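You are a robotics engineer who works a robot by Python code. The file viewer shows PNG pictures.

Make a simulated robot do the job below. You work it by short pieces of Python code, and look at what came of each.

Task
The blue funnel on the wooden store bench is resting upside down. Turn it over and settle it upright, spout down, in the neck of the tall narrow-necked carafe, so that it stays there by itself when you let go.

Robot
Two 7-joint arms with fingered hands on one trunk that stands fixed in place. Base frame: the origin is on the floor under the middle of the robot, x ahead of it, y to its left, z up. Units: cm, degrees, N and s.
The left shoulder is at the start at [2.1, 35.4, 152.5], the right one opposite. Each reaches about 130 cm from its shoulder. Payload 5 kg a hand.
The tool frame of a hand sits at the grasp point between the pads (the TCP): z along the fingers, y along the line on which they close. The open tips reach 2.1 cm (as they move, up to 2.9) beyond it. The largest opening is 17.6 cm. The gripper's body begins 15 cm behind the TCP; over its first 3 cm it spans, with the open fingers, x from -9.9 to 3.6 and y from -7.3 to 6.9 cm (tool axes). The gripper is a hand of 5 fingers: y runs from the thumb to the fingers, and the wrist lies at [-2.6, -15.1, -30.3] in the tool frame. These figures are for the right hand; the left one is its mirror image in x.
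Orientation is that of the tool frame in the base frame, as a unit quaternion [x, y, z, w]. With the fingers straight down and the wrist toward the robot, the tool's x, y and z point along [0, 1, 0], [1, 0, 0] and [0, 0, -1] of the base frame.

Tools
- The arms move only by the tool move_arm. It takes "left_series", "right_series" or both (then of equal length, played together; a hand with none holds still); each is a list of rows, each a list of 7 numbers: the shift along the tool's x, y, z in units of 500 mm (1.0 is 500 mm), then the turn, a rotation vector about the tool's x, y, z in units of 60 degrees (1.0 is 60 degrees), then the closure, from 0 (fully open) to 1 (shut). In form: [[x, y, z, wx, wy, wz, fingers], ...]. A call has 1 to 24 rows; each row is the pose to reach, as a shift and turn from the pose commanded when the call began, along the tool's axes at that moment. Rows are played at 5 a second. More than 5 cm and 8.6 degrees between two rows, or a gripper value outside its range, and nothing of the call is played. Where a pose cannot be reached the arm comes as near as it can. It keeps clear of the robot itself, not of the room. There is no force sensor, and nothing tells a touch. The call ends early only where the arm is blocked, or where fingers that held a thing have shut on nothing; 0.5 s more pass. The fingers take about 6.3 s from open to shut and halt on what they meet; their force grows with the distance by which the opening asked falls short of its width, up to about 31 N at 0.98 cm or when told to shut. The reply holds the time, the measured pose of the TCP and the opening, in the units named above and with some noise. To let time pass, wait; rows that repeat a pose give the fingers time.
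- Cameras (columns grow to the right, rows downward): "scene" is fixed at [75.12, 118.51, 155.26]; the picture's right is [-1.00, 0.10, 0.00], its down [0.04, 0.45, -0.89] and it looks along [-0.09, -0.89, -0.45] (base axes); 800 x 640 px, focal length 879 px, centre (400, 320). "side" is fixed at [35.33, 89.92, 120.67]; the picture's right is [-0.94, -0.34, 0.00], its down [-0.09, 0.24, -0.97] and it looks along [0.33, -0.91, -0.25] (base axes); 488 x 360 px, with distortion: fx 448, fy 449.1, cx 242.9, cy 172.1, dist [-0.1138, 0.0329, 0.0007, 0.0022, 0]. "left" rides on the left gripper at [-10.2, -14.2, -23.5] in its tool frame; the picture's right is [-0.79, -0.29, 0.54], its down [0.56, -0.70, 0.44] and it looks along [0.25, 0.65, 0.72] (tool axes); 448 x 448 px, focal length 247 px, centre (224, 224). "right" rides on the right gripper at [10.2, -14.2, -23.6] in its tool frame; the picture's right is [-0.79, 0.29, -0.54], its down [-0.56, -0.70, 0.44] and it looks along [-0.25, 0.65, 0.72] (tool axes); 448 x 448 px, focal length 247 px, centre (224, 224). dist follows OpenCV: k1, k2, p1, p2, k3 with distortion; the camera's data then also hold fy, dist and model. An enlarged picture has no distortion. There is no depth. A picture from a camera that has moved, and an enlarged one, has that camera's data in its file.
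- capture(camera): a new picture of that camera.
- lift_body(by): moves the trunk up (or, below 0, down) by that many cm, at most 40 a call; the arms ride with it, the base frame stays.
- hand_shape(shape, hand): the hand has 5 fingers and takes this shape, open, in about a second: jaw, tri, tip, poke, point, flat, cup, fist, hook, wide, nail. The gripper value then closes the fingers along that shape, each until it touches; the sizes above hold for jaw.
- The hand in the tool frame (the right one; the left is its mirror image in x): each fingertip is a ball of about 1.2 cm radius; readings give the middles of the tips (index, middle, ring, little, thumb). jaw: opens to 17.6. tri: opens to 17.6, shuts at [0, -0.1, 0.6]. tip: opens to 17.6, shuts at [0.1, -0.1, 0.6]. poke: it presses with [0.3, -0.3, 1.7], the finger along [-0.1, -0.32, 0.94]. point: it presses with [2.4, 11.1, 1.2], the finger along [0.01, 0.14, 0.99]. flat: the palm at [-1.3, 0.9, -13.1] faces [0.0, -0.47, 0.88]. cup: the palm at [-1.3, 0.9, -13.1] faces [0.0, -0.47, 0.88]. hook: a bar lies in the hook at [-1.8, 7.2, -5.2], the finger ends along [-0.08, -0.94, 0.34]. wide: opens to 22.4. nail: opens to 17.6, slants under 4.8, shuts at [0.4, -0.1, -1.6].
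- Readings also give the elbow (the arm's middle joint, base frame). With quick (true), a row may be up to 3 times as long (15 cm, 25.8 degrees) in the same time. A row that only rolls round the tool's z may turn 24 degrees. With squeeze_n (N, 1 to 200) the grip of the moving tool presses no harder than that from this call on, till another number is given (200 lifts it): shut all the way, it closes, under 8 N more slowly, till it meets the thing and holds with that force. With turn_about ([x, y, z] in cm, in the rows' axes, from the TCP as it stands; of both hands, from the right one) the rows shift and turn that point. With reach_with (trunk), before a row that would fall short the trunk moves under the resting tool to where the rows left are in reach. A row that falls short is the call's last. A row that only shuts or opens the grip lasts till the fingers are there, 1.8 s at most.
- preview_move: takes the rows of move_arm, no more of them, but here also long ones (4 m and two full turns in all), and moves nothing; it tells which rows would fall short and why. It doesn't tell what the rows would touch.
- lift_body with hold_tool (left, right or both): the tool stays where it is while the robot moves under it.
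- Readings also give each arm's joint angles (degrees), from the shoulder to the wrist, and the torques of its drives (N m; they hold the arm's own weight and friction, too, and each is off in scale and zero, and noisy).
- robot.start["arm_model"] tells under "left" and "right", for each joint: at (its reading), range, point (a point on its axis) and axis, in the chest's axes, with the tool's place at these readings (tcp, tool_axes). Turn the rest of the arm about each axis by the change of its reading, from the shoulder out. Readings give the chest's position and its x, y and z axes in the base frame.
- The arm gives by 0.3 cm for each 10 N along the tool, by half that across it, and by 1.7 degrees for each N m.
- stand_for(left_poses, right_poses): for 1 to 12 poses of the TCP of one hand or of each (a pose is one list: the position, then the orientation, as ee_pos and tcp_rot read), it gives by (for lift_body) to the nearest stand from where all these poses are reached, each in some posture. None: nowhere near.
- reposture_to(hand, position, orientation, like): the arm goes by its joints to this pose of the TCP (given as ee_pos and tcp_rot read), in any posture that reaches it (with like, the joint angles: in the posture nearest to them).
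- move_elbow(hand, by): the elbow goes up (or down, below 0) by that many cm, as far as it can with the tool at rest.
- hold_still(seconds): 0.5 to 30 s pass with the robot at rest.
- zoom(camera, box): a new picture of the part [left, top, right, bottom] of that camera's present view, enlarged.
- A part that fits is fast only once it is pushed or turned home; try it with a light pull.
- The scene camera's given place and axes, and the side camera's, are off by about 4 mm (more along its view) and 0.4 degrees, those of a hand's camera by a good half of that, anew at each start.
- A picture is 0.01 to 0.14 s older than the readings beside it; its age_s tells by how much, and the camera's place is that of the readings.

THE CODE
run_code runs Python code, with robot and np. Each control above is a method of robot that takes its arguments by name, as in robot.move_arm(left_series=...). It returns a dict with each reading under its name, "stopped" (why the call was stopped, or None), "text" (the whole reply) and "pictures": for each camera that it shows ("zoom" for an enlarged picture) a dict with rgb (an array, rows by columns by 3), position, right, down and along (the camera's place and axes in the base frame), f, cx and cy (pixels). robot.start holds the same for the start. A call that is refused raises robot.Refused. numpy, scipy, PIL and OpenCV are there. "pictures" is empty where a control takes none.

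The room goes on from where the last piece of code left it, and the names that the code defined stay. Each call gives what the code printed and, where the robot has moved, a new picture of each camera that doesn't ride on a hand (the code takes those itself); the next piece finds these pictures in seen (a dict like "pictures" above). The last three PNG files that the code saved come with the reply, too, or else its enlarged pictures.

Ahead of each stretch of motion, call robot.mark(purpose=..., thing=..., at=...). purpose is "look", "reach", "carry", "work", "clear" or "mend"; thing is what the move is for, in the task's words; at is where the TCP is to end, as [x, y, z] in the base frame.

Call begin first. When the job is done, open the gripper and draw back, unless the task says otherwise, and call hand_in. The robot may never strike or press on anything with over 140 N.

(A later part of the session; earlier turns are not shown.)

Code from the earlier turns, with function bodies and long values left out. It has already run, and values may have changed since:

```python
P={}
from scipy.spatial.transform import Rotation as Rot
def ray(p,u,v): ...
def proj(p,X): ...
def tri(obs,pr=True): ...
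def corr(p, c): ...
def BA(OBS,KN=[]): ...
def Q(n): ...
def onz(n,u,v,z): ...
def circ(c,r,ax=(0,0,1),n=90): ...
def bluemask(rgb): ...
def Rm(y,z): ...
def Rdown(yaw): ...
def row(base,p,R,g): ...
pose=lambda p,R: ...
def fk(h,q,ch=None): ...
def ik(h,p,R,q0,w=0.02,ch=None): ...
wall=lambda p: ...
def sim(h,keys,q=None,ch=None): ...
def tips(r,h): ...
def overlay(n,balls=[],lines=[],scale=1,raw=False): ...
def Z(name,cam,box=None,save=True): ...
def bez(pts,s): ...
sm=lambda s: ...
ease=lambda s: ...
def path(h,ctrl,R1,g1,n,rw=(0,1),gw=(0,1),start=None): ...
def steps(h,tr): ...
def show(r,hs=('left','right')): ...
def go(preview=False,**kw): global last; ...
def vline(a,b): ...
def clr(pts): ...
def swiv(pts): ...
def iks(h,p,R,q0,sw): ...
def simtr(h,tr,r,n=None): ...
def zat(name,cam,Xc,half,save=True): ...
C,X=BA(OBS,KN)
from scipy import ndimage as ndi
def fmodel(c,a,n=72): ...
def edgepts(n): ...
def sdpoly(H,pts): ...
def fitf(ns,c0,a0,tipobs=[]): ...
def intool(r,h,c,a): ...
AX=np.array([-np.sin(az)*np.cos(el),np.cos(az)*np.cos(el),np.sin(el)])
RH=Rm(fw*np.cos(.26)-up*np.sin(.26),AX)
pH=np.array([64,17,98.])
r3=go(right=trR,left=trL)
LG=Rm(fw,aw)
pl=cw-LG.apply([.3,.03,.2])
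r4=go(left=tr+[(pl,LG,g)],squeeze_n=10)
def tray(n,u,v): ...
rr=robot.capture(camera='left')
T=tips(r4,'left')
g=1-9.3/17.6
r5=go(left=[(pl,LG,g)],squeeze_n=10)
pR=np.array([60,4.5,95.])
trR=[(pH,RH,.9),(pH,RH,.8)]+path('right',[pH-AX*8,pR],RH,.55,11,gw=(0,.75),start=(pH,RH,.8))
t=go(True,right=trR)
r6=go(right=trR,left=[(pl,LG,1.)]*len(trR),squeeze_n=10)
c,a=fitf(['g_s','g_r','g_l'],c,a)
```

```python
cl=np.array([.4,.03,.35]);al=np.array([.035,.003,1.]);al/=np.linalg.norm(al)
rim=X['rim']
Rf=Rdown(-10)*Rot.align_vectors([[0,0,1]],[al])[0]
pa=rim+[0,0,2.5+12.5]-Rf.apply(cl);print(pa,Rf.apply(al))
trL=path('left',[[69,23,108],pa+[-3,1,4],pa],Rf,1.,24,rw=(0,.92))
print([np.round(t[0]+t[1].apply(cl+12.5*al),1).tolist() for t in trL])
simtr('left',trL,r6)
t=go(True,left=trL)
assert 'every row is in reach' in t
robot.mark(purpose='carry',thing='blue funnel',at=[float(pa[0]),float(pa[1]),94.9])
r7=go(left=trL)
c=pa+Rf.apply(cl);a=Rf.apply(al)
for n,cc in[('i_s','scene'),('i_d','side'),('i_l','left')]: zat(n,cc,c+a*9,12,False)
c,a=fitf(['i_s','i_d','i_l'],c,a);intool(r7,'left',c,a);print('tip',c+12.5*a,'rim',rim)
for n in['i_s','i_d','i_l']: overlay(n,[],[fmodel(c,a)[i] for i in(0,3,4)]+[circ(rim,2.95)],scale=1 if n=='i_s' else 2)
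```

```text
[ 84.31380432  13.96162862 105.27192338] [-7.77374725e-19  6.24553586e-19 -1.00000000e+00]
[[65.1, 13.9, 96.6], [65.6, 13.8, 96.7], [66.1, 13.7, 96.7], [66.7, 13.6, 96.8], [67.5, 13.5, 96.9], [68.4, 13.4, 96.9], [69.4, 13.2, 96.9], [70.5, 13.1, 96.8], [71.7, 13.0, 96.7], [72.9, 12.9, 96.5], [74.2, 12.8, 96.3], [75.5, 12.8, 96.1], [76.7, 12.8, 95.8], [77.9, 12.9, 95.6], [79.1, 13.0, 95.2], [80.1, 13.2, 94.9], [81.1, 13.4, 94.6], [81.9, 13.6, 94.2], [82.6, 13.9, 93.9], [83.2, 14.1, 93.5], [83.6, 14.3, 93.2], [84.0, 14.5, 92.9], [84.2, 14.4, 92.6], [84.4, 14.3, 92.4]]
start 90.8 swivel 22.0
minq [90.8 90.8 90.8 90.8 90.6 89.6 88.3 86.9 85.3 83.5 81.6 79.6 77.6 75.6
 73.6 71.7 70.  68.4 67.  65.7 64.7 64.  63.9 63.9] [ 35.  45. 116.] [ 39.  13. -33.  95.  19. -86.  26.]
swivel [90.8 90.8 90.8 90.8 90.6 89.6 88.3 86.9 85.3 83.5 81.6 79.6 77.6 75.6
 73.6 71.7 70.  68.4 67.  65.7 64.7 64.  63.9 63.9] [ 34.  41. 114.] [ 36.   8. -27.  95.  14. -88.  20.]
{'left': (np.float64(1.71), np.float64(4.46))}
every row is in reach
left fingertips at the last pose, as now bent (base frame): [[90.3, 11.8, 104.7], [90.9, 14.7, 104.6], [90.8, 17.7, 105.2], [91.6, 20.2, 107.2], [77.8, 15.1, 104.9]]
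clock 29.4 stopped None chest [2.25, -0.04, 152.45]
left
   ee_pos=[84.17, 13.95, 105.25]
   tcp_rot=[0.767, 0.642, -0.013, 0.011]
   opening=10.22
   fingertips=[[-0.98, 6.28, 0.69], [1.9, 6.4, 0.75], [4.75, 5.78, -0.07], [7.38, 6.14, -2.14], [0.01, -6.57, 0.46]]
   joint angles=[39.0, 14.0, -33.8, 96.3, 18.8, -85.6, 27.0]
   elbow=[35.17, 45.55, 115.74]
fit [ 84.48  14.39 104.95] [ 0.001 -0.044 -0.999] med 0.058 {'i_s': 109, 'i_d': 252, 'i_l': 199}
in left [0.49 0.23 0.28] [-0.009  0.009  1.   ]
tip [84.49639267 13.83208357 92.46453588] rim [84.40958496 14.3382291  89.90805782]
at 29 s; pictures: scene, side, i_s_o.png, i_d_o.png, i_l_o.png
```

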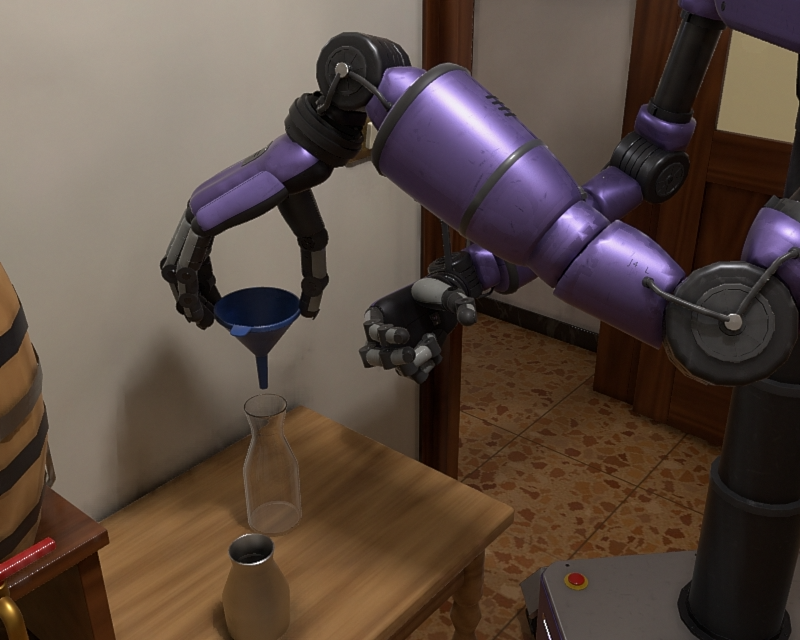

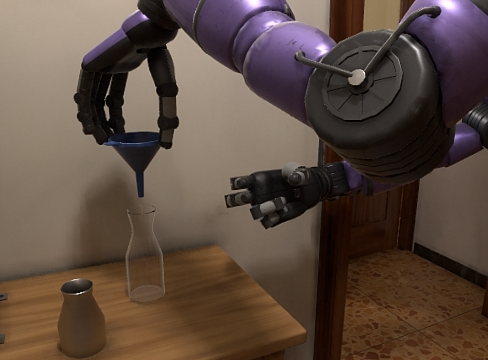

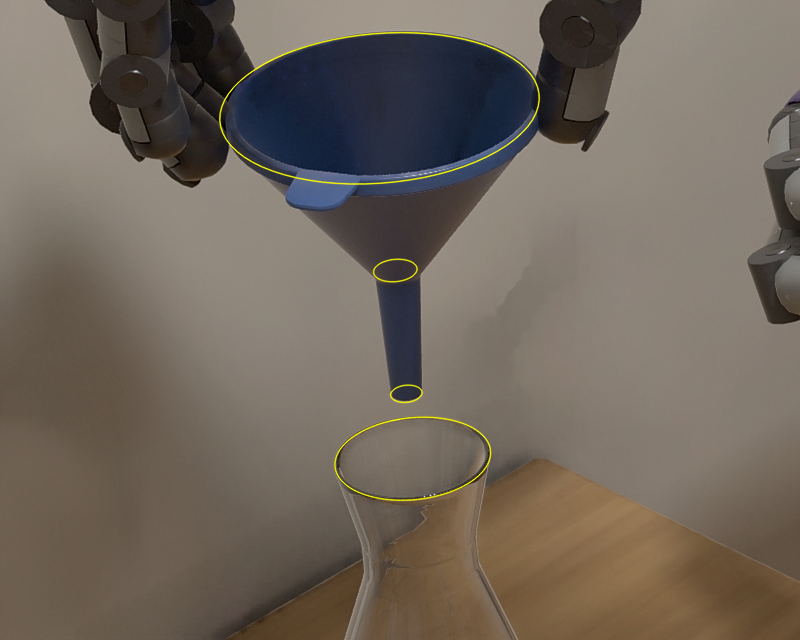

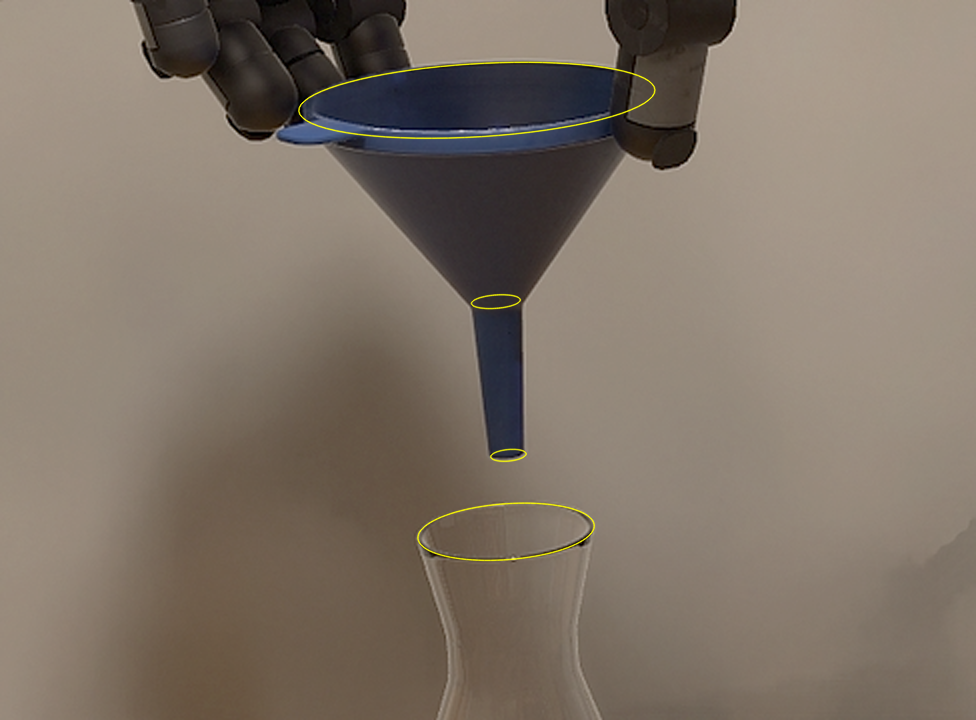

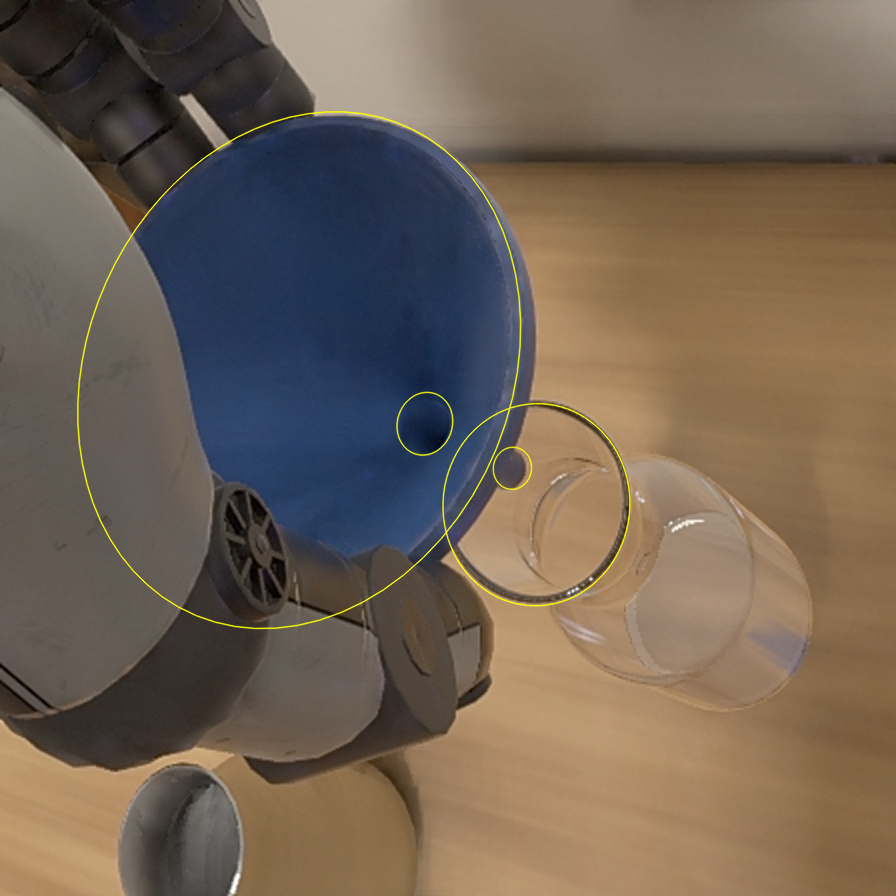

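```python
a=np.array([0.001,-.05,-1]);a/=np.linalg.norm(a)
cl=Rf.inv().apply(c-pa)
Rf2=Rot.align_vectors([[0,0,-1]],[a])[0]*Rf
pb=np.array([rim[0],rim[1],94.35])-Rf2.apply(cl);print(pb)
robot.mark(purpose='carry',thing='blue funnel',at=pb.tolist())
trL=path('left',[pb+[0,0,5],pb+[0,0,1.5],pb],Rf2,1.,14,rw=(0,.5))
r8=go(left=trL)
c=pb+Rf2.apply(cl);a=np.array([0,0,-1.])
for n,cc in[('j_s','scene'),('j_d','side'),('j_l','left')]: zat(n,cc,c+a*5,9,False)
c,a=fitf(['j_s','j_d','j_l'],c,a);intool(r8,'left',c,a)
for n in['j_s','j_d','j_l']: overlay(n,[],[circ(rim,2.95)] if n=='j_l' else [],scale=1 if n=='j_s' else 2)
```

```text
[84.24434091 13.89753424 94.64824739]
clock 32.6 stopped None chest [2.21, -0.05, 152.46]
left
   ee_pos=[84.23, 13.94, 94.98]
   tcp_rot=[0.767, 0.642, 0.003, -0.01]
   opening=10.23
   fingertips=[[-0.98, 6.28, 0.69], [1.9, 6.4, 0.75], [4.75, 5.78, -0.07], [7.38, 6.14, -2.14], [0.01, -6.57, 0.46]]
   joint angles=[34.7, 13.3, -36.9, 90.2, 13.6, -77.4, 26.8]
   elbow=[32.37, 44.73, 113.57]
fit [84.2  14.4  95.02] [-0.019  0.053 -0.998] med 0.214 {'j_s': 297, 'j_d': 165, 'j_l': 217}
in left [ 0.45 -0.11 -0.03] [ 0.031 -0.017  0.999]
at 33 s; pictures: scene, side, j_s_o.png, j_d_o.png, j_l_o.png
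```

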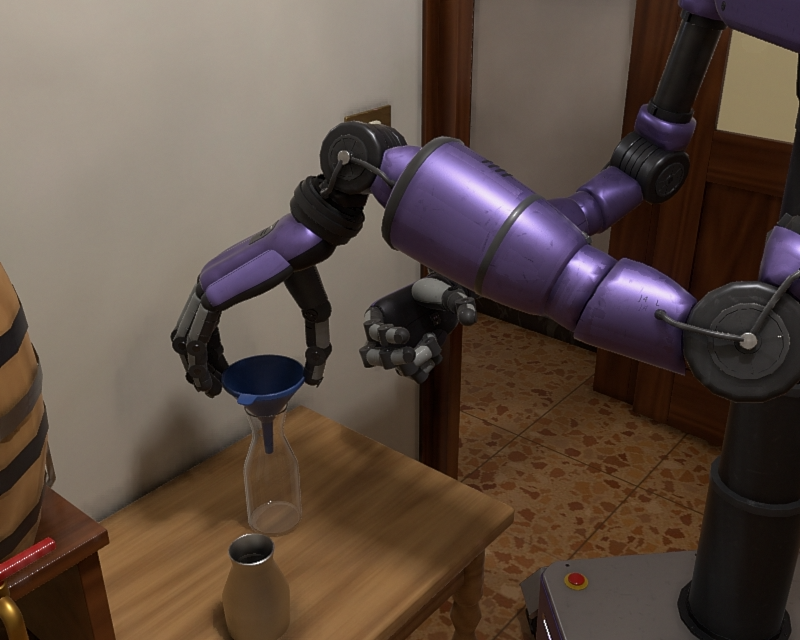

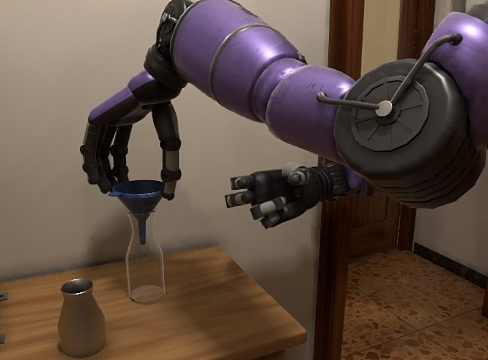

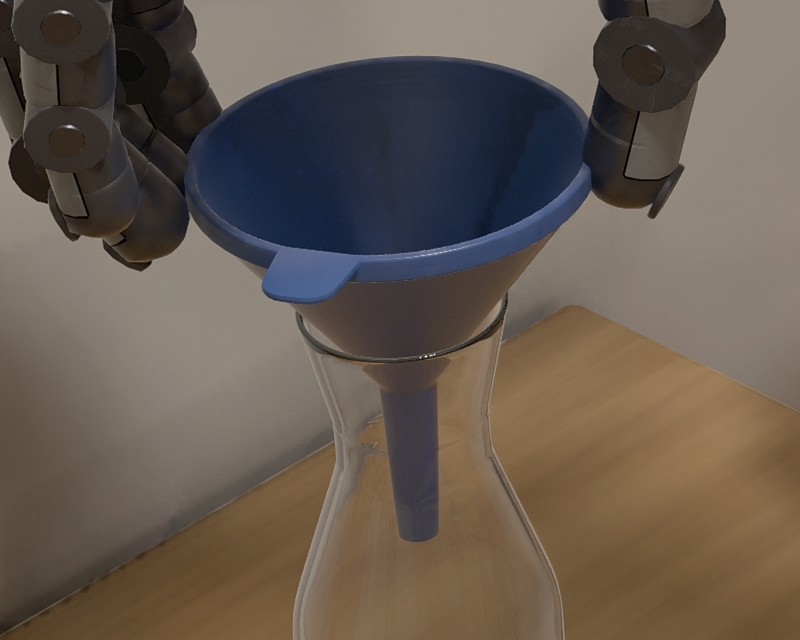

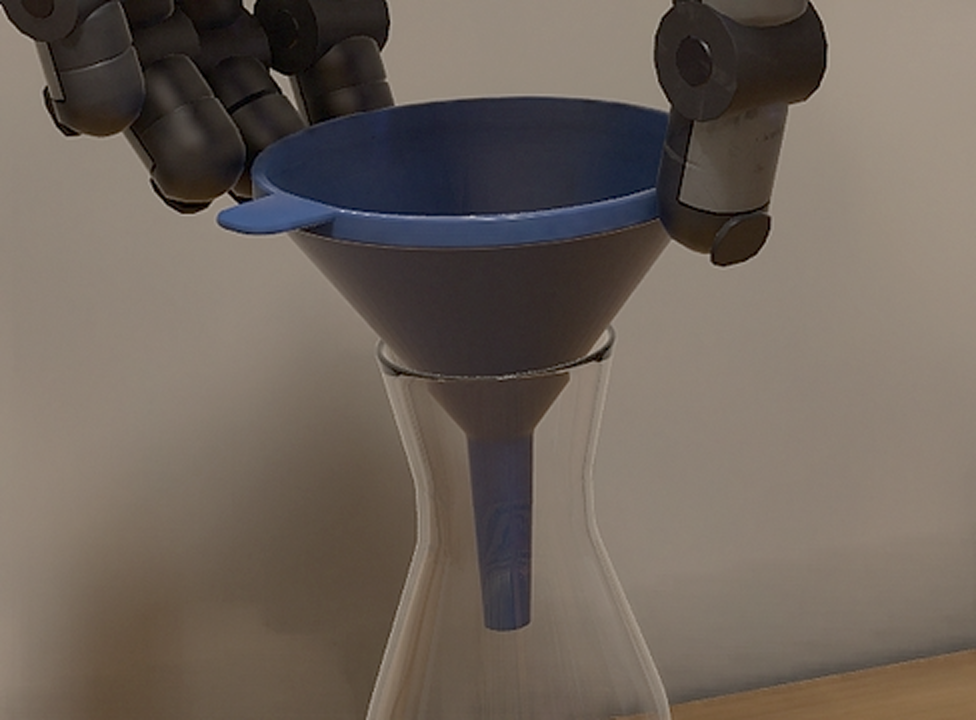

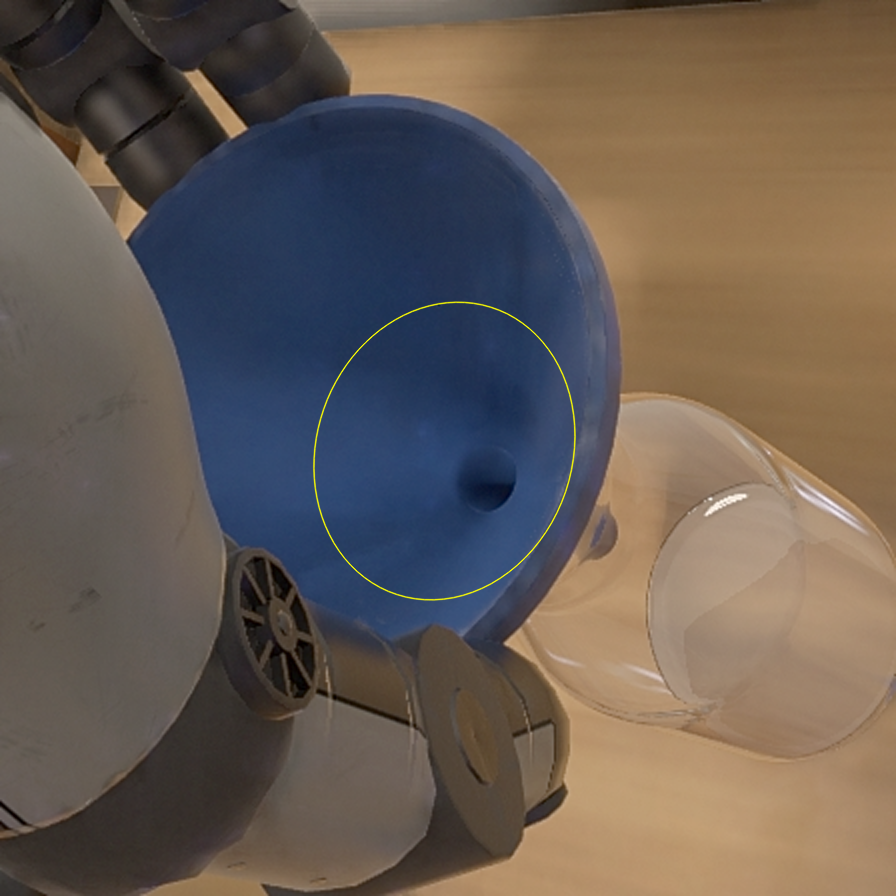

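```python
print(r7['left_joint torques'],r8['left_joint torques'])
pe=np.array([75,25,112.])
robot.mark(purpose='clear',thing='blue funnel',at=pe.tolist())
r9=go(left=[(pb,Rf2,.18)])
for n,cc in[('k_s','scene'),('k_d','side'),('k_l','left')]: zat(n,cc,rim+[0,0,1],10,False);overlay(n,[],[circ(rim,2.95)],scale=1 if n=='k_s' else 2)
```

```text
[66.61, -6.09, 17.87, 18.69, -2.55, 5.98, 0.4] [62.24, -5.45, 13.23, 18.31, -2.92, 4.59, 0.26]
clock 34.0 stopped None chest [2.23, -0.03, 152.45]
left
   ee_pos=[84.14, 13.92, 94.86]
   tcp_rot=[0.767, 0.642, 0.002, -0.01]
   opening=14.59
   fingertips=[[-1.11, 8.4, 0.71], [1.92, 8.54, 0.72], [4.83, 8.49, 0.05], [7.53, 8.44, -2.48], [0.05, -8.58, 0.47]]
   joint angles=[34.7, 13.2, -36.9, 90.0, 13.6, -77.2, 26.8]
   elbow=[32.52, 44.55, 113.58]
at 34 s; pictures: scene, side, k_s_o.png, k_d_o.png, k_l_o.png
```

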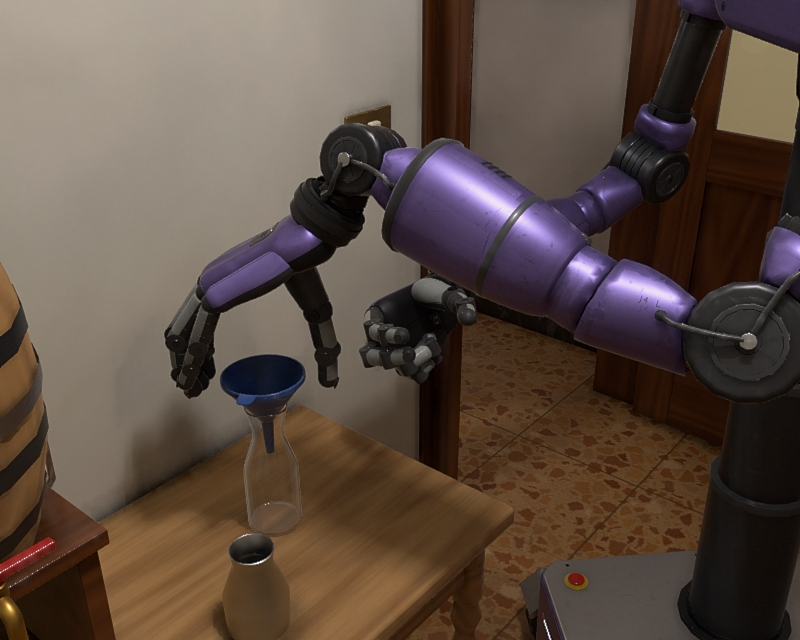

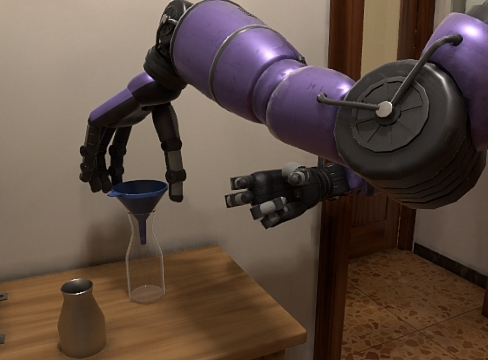

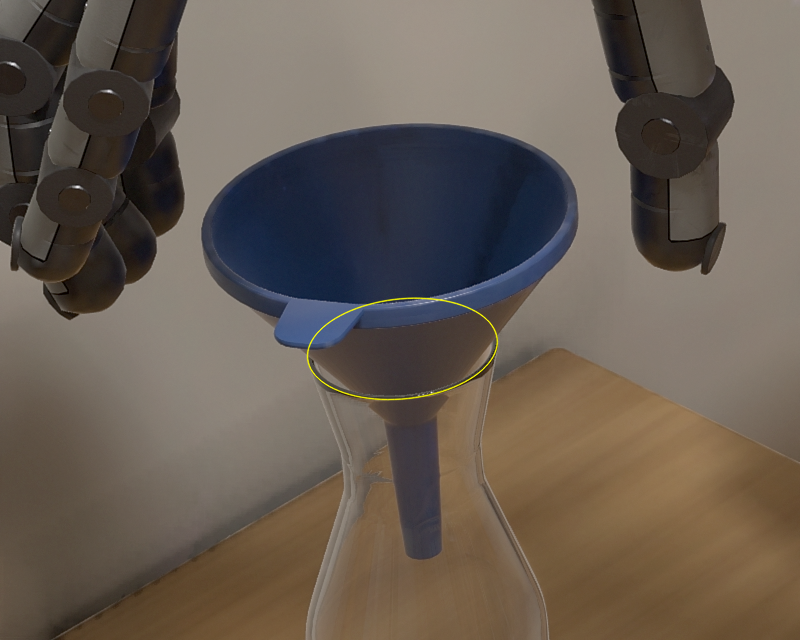

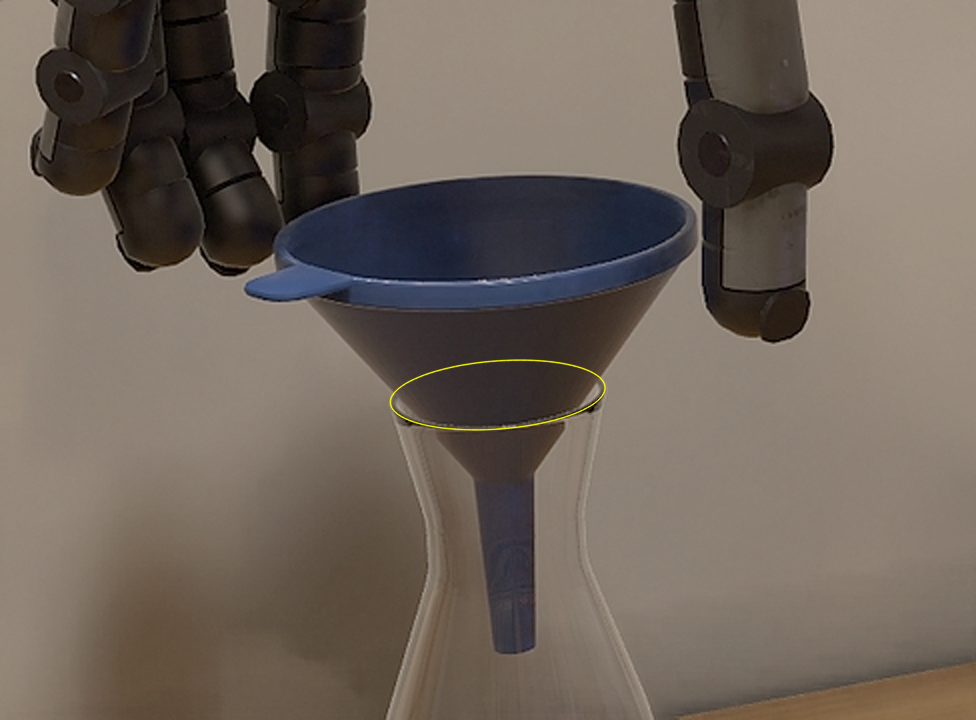

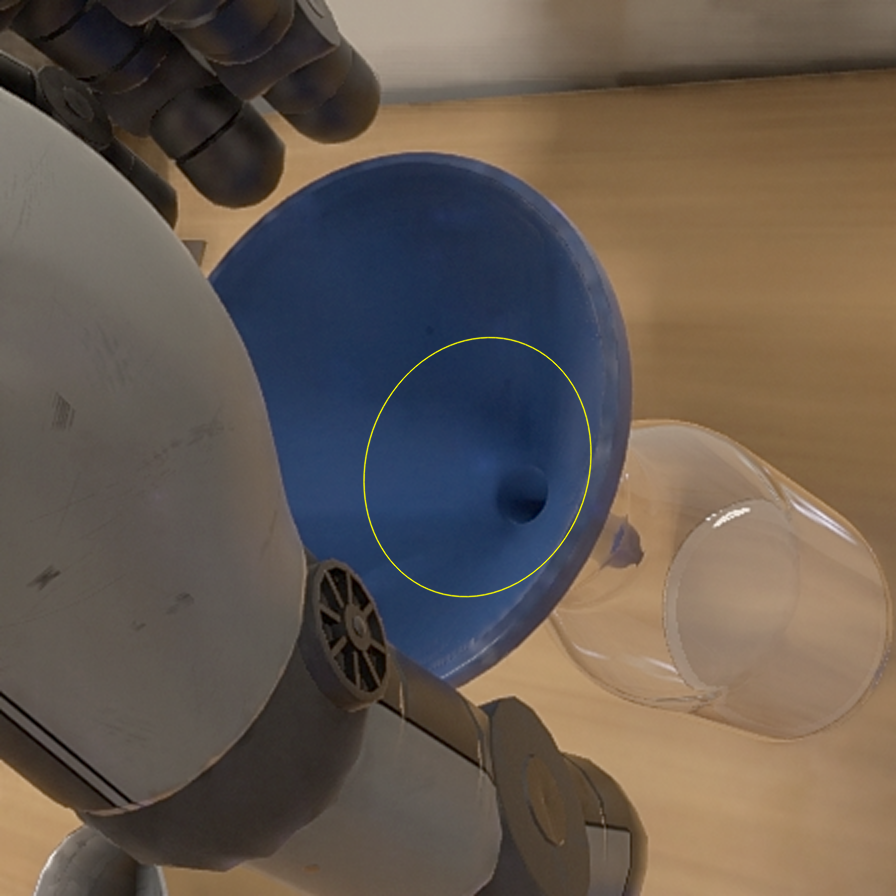

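```python
trL=path('left',[pb+[0,0,9],pb+[0,0,15],pe],Rf2,0.,14,gw=(0,.5))
t=go(True,left=trL);assert 'every row is in reach' in t
r10=go(left=trL)
for n,cc in[('m_s','scene'),('m_d','side')]: zat(n,cc,rim+[0,0,1],10,False);overlay(n,[],[circ(rim,2.95)]+[fmodel(np.r_[rim[:2],94.6],np.array([0,0,-1.]))[i] for i in(0,4)],scale=1 if n=='m_s' else 2)
for u,v in[('k_s','m_s'),('k_d','m_d')]:
    print([np.round(ndi.center_of_mass(ndi.binary_opening(bluemask(P[k]['rgb']),iterations=3)&(np.abs(np.arange(P[k]['rgb'].shape[1])/P[k]['rgb'].shape[1]-.49)<.22)[None]),1) for k in(u,v)])
```

```text
{'left': (np.float64(2.36), np.float64(0.0))}
every row is in reach
left fingertips at the last pose, as now bent (base frame): [[83.0, 22.5, 111.3], [83.7, 25.4, 111.4], [84.2, 28.2, 112.1], [84.6, 30.9, 114.6], [66.5, 26.5, 111.7]]
clock 37.3 stopped None chest [2.28, -0.06, 152.5]
left
   ee_pos=[74.88, 25.02, 111.99]
   tcp_rot=[0.767, 0.642, 0.003, -0.007]
   opening=16.63
   fingertips=[[-1.12, 9.94, 0.55], [1.85, 10.12, 0.64], [4.83, 10.04, 0.11], [7.51, 9.8, -3.22], [-0.08, -10.17, 0.32]]
   joint angles=[34.1, 24.0, -26.8, 115.3, 24.6, -97.3, 25.8]
   elbow=[30.73, 54.41, 116.15]
[array([228.9, 389.6]), array([228. , 388.8])]
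[array([122.1, 238. ]), array([120.6, 241.7])]
at 38 s; pictures: scene, side, m_s_o.png, m_d_o.png
```

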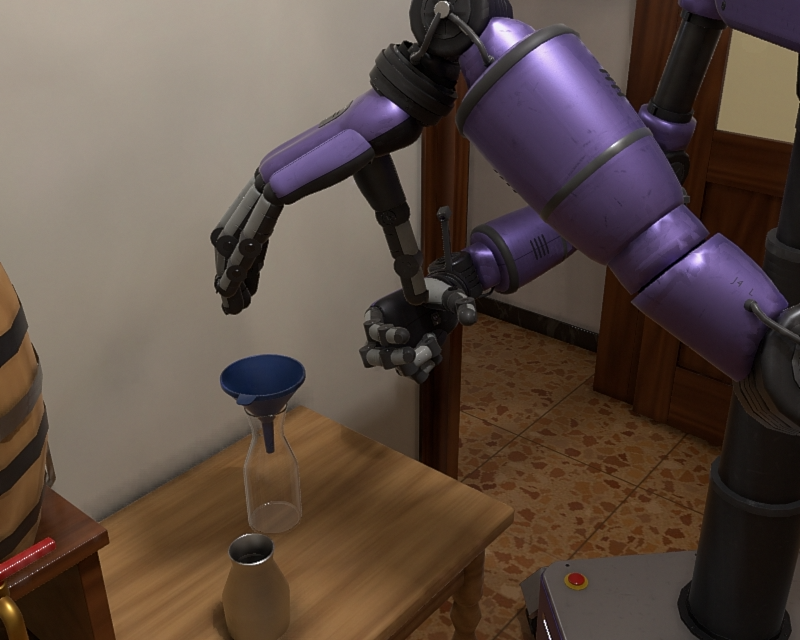

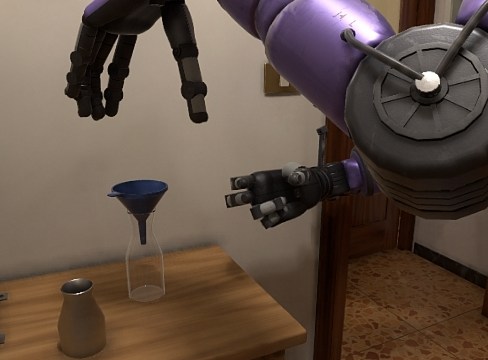

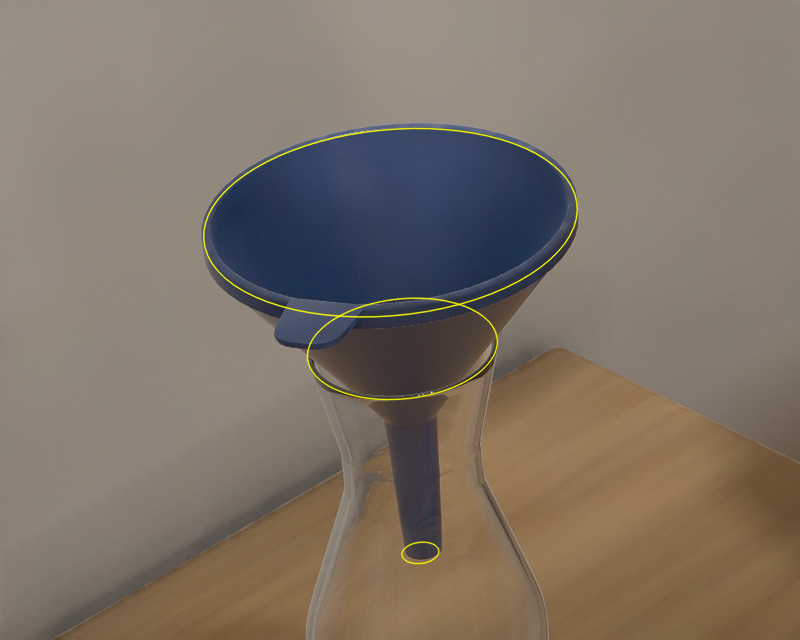

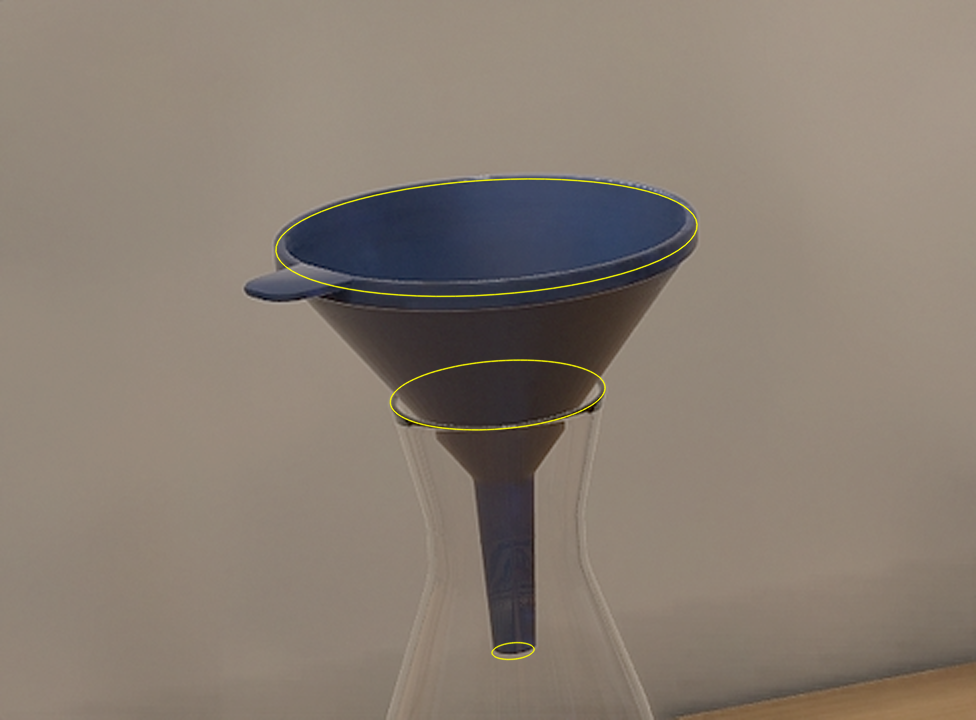

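Request:
hand_in()

```text
Handed in.
```

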